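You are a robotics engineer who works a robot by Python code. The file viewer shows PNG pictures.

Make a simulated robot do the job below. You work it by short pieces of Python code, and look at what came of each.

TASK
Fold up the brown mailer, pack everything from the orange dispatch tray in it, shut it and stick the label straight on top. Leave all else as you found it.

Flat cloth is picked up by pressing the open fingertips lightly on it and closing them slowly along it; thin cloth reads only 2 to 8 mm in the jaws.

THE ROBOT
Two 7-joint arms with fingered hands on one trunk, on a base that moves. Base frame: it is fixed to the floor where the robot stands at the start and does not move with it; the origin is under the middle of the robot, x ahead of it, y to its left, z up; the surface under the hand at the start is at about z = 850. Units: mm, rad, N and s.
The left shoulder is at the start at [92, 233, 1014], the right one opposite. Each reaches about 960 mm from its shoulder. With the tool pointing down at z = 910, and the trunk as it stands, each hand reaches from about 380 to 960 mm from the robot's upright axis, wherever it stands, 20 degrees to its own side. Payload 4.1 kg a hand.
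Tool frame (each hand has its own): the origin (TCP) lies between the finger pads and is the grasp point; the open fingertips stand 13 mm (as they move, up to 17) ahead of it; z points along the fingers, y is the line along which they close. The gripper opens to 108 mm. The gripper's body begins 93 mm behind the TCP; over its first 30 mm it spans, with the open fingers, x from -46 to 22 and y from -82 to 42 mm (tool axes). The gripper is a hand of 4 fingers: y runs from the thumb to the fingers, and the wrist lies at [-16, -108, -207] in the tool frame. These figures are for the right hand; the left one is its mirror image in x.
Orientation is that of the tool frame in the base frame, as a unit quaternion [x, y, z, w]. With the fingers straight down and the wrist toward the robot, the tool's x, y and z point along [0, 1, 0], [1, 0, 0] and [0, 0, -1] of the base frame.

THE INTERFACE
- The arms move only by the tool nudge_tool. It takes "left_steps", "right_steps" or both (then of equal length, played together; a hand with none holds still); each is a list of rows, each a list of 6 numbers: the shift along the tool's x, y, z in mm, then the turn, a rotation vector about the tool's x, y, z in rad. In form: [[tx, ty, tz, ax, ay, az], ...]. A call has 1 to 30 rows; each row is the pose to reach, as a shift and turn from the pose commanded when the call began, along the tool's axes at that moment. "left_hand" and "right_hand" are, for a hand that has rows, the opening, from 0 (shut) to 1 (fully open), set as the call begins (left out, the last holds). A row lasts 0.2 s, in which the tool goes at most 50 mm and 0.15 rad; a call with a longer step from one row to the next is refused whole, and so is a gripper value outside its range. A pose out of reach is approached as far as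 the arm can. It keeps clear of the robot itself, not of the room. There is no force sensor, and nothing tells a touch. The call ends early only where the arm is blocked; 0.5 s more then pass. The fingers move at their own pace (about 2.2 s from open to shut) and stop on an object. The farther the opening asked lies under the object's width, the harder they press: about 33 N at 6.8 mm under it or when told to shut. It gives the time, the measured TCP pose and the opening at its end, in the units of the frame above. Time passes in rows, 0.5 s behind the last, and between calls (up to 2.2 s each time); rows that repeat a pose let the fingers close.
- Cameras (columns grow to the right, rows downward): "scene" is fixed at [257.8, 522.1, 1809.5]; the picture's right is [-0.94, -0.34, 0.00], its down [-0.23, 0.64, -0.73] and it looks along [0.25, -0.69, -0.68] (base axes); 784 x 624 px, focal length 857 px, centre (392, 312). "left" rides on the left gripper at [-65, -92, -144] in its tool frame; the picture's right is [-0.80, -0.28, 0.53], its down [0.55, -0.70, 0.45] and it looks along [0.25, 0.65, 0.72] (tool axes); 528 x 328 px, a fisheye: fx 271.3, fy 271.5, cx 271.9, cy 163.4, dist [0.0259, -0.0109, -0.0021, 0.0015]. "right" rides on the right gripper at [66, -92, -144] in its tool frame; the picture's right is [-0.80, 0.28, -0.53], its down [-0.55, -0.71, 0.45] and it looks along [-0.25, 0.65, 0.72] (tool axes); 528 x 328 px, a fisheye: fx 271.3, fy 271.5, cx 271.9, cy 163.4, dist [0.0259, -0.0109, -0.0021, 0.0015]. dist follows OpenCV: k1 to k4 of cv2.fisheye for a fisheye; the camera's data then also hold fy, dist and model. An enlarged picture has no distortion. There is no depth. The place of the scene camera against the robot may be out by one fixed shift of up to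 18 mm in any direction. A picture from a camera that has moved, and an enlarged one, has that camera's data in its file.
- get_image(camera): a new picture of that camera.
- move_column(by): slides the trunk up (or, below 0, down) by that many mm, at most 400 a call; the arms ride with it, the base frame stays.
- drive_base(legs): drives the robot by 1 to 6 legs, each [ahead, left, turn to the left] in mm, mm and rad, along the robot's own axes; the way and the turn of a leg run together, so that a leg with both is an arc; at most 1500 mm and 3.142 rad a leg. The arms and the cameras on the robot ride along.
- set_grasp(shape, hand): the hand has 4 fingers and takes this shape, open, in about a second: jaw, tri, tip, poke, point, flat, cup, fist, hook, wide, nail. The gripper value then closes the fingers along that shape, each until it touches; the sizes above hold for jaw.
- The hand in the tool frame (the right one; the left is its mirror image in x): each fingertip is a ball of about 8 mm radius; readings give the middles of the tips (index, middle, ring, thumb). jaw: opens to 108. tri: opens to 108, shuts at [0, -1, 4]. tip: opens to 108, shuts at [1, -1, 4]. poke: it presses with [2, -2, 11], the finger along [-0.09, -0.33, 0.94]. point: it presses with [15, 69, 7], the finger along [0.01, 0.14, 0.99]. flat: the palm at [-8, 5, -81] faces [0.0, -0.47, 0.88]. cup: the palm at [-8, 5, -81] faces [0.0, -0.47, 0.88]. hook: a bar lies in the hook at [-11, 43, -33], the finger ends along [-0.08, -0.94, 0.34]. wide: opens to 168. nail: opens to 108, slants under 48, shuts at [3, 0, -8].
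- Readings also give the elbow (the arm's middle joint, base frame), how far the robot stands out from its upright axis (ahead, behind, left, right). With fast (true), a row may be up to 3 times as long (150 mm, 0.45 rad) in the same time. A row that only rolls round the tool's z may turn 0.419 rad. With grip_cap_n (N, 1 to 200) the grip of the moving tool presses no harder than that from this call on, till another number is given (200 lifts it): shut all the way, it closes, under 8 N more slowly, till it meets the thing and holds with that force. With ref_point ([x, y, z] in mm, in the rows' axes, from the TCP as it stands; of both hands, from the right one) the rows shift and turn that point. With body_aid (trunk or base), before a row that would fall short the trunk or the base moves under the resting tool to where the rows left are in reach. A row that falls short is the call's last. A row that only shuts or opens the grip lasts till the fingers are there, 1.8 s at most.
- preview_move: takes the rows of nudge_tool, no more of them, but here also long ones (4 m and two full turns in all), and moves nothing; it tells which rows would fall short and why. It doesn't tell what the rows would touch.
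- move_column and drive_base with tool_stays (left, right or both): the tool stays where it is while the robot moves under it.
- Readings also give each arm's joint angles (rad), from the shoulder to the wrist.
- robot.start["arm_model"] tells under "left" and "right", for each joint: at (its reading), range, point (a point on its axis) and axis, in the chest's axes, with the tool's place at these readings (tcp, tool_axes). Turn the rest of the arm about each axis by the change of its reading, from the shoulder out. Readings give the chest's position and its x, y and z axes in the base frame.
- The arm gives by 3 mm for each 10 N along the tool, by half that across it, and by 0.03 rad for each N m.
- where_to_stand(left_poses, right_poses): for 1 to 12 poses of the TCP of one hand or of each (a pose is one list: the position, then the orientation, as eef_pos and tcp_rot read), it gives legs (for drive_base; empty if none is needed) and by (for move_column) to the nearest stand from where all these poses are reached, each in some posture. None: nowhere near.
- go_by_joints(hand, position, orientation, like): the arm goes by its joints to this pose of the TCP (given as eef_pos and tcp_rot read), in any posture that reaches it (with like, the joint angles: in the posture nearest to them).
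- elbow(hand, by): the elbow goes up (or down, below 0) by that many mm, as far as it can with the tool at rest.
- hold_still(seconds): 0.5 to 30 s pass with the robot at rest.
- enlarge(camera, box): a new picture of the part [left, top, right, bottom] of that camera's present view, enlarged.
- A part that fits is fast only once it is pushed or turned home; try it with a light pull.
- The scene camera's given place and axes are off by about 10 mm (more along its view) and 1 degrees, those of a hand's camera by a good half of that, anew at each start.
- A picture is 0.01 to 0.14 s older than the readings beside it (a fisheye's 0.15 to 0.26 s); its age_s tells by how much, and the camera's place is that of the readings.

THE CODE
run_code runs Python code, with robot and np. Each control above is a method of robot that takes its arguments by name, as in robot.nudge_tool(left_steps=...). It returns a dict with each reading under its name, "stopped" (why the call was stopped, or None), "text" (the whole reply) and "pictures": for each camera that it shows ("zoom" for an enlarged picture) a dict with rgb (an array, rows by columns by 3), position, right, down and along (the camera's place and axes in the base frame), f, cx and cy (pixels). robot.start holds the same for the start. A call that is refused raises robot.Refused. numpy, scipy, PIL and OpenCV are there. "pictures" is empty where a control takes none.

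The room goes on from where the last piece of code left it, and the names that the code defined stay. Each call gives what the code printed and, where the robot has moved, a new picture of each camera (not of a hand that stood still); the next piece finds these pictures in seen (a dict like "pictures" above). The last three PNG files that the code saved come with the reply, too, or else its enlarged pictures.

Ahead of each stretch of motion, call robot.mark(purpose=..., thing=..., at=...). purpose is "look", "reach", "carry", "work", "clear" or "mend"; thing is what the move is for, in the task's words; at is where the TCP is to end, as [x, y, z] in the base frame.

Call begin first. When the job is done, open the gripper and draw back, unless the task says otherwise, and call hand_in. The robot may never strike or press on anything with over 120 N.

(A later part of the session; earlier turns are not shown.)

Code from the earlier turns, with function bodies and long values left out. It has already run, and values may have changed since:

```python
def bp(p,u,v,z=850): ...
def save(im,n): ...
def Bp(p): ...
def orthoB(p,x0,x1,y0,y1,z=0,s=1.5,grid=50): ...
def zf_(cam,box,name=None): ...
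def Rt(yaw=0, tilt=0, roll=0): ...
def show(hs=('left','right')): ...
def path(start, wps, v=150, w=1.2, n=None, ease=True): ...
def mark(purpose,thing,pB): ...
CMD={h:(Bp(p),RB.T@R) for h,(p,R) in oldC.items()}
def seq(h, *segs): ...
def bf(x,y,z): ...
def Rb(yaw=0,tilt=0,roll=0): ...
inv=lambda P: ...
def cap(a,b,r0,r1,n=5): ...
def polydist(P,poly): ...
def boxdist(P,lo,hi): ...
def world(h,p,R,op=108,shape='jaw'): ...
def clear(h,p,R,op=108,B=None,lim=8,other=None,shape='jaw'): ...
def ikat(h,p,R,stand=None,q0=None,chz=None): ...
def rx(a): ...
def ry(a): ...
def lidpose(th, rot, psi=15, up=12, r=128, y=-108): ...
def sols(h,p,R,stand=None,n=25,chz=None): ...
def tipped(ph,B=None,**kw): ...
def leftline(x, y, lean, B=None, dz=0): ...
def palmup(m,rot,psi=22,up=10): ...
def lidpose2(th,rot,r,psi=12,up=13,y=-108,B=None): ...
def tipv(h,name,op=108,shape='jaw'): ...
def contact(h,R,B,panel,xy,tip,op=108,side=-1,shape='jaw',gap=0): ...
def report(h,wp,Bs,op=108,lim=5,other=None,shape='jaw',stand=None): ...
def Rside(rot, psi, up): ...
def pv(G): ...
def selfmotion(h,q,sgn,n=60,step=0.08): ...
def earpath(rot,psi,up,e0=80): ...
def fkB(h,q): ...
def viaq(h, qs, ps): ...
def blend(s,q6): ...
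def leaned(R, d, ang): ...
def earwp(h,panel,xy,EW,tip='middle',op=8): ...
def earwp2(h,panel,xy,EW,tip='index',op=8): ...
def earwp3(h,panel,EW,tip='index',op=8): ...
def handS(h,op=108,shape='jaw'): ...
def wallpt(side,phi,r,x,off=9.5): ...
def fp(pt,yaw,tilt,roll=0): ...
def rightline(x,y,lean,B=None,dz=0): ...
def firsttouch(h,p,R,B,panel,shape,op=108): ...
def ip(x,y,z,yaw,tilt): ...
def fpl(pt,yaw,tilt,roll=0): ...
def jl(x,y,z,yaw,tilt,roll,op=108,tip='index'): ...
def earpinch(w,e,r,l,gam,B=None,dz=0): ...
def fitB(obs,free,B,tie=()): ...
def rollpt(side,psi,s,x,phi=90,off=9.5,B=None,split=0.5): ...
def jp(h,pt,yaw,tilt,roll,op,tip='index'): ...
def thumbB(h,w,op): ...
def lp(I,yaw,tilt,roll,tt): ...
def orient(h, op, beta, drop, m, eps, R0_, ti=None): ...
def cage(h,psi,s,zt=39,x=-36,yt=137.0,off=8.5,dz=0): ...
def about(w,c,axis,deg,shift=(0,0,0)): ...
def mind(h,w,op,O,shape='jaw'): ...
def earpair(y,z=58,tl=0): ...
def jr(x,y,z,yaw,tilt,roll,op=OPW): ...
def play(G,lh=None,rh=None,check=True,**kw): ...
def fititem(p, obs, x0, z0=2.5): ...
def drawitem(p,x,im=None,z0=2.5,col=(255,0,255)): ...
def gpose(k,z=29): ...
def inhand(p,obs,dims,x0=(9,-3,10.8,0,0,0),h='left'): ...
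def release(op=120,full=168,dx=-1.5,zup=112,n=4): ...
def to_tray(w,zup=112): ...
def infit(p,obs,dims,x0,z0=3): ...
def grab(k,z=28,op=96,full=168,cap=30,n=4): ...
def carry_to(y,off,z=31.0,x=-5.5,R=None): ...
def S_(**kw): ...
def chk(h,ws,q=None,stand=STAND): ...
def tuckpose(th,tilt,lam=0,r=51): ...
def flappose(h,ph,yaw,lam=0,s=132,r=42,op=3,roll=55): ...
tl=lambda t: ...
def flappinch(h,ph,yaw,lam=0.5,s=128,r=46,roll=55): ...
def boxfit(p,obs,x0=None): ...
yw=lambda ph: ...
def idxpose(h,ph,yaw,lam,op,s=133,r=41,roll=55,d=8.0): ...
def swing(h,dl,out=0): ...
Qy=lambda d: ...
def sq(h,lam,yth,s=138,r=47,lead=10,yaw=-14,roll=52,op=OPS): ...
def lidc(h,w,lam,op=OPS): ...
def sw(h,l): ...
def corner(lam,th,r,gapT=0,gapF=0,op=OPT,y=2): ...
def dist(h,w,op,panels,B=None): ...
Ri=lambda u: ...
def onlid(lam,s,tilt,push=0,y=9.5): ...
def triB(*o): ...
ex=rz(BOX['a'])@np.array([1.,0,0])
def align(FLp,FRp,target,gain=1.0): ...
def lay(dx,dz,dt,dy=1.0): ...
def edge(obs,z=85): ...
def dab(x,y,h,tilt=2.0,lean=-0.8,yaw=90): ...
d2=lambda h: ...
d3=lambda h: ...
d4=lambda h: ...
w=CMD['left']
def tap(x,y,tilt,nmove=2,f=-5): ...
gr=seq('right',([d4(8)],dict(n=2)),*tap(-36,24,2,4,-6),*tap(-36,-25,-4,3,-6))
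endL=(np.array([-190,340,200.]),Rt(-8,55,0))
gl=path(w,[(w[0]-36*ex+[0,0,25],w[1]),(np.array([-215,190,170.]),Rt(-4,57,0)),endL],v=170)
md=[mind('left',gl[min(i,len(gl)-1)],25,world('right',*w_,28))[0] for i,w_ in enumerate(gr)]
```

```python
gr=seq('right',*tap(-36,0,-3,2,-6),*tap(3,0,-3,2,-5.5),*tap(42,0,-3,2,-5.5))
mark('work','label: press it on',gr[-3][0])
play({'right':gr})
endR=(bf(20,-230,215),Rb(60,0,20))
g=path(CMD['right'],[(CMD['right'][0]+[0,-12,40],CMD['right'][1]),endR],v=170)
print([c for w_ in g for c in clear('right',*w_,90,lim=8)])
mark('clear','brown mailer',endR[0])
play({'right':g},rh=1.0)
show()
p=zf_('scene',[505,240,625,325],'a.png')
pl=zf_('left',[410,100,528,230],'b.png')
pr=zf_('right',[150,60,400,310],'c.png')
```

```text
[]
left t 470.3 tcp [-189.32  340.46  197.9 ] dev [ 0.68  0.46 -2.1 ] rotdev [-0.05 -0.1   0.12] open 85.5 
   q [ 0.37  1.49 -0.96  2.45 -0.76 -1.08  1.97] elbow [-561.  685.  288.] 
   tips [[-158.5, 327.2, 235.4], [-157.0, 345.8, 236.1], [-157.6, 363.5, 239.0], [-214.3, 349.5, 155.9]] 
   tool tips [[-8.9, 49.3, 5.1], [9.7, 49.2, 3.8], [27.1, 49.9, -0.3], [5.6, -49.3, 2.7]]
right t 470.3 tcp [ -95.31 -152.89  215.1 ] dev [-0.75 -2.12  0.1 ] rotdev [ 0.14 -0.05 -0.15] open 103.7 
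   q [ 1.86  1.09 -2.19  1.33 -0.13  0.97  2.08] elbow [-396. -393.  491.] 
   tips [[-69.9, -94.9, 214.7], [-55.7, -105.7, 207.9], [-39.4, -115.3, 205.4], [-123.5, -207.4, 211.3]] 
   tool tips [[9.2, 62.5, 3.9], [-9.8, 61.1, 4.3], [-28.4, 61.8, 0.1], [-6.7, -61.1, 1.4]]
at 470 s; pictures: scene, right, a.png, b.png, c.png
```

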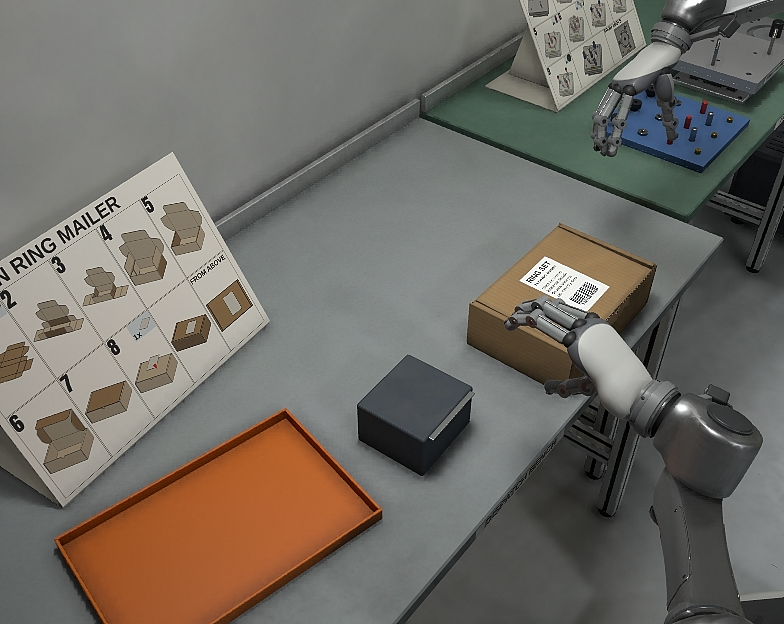

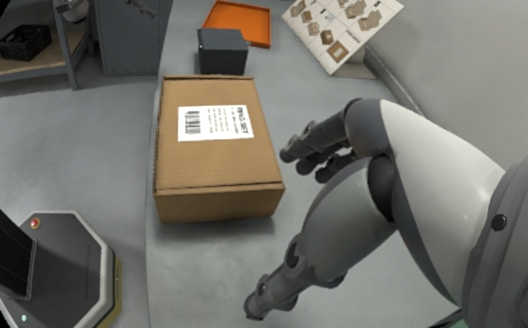

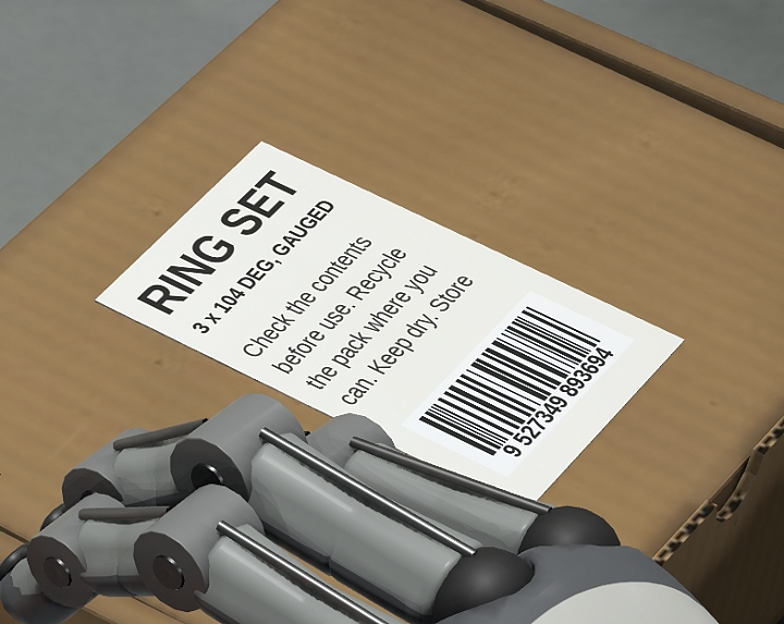

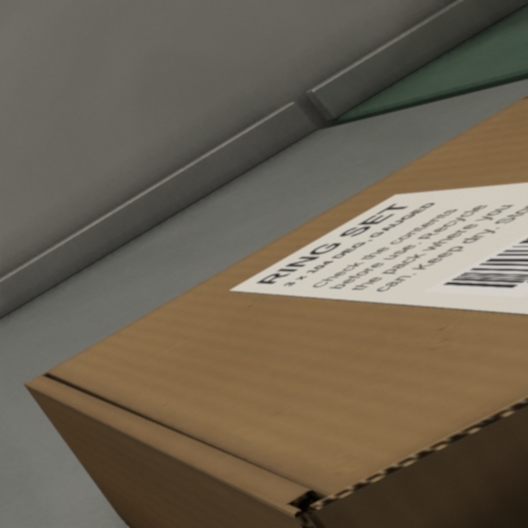

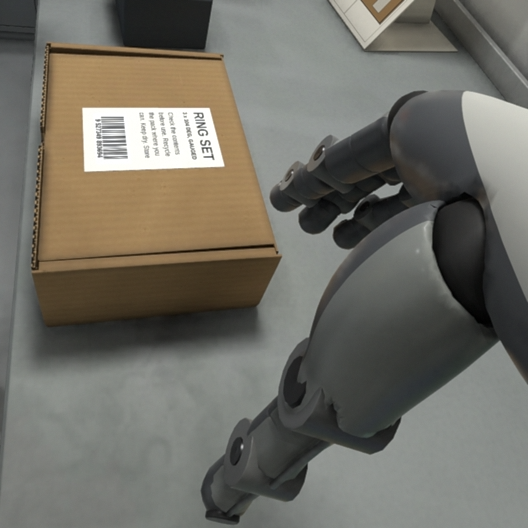

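```python
pr=zf_('right',[145,65,295,215])
save(orthoB(pr,-210,10,-70,230,z=84.5,s=2.6,grid=50),'a.png')
C=[inv(Bp(bp(p,*uv,850+z))) for uv,z in[((95.5,301),85),((262,141.5),85),((684,341),84)]]; print(np.round(C,1))
d=C[0]-C[1]; print('short edge',np.degrees(np.arctan2(-d[0],d[1])).round(1)); d=C[1]-C[2]; print('long edge',np.degrees(np.arctan2(d[1],d[0])).round(1),'centre',((C[0]+C[2])/2).round(1))
now=robot.get_image(camera='scene')['pictures']['scene']['rgb']; st=robot.start['pictures']['scene']['rgb']
save(np.hstack([st,now]),'b.png')
pz=zf_('right',[145,85,265,165],'c.png')
```

```text
[[ 57.8  40.7  85. ]
 [ 59.3 -35.6  85. ]
 [-55.7 -34.9  84. ]]
short edge 1.2
long edge -0.4 centre [ 1.   2.9 84.5]
at 470 s; pictures: a.png, b.png, c.png
```

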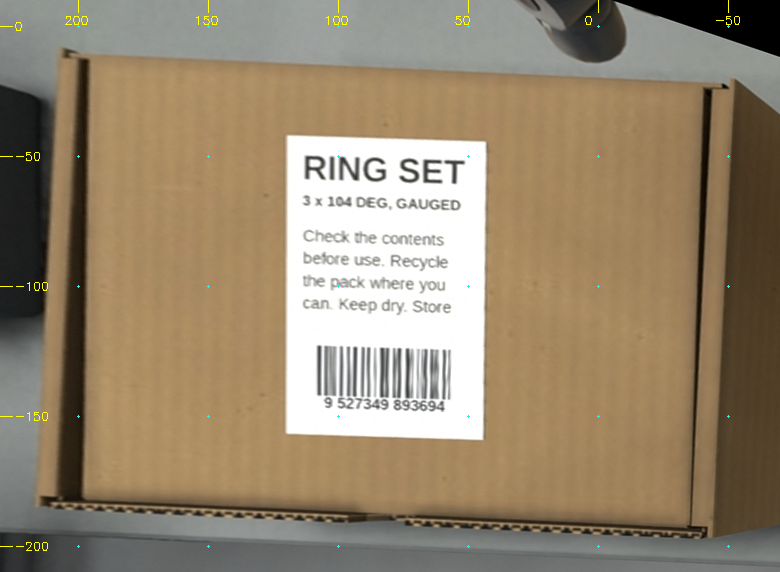

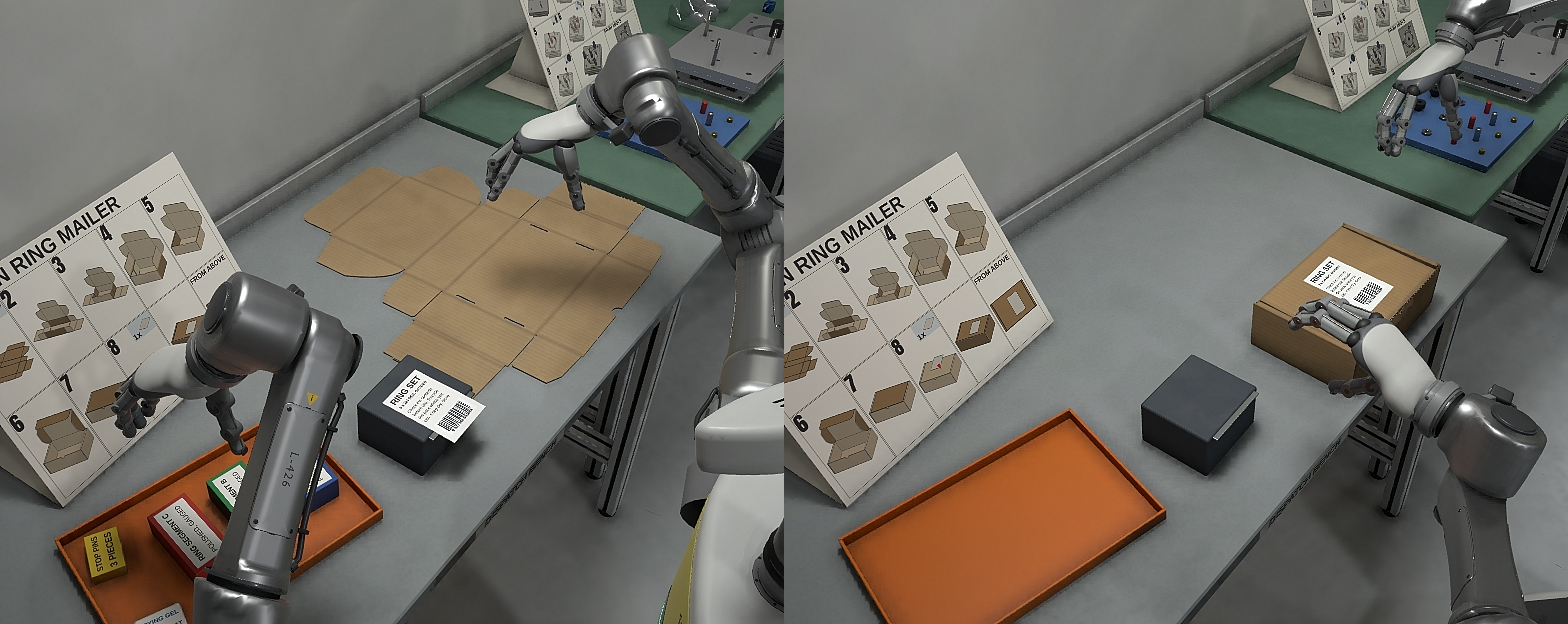

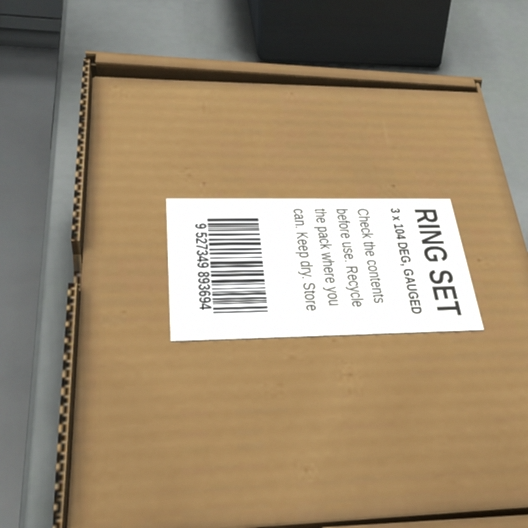

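Request:
hand_in()

```text
Handed in.
```

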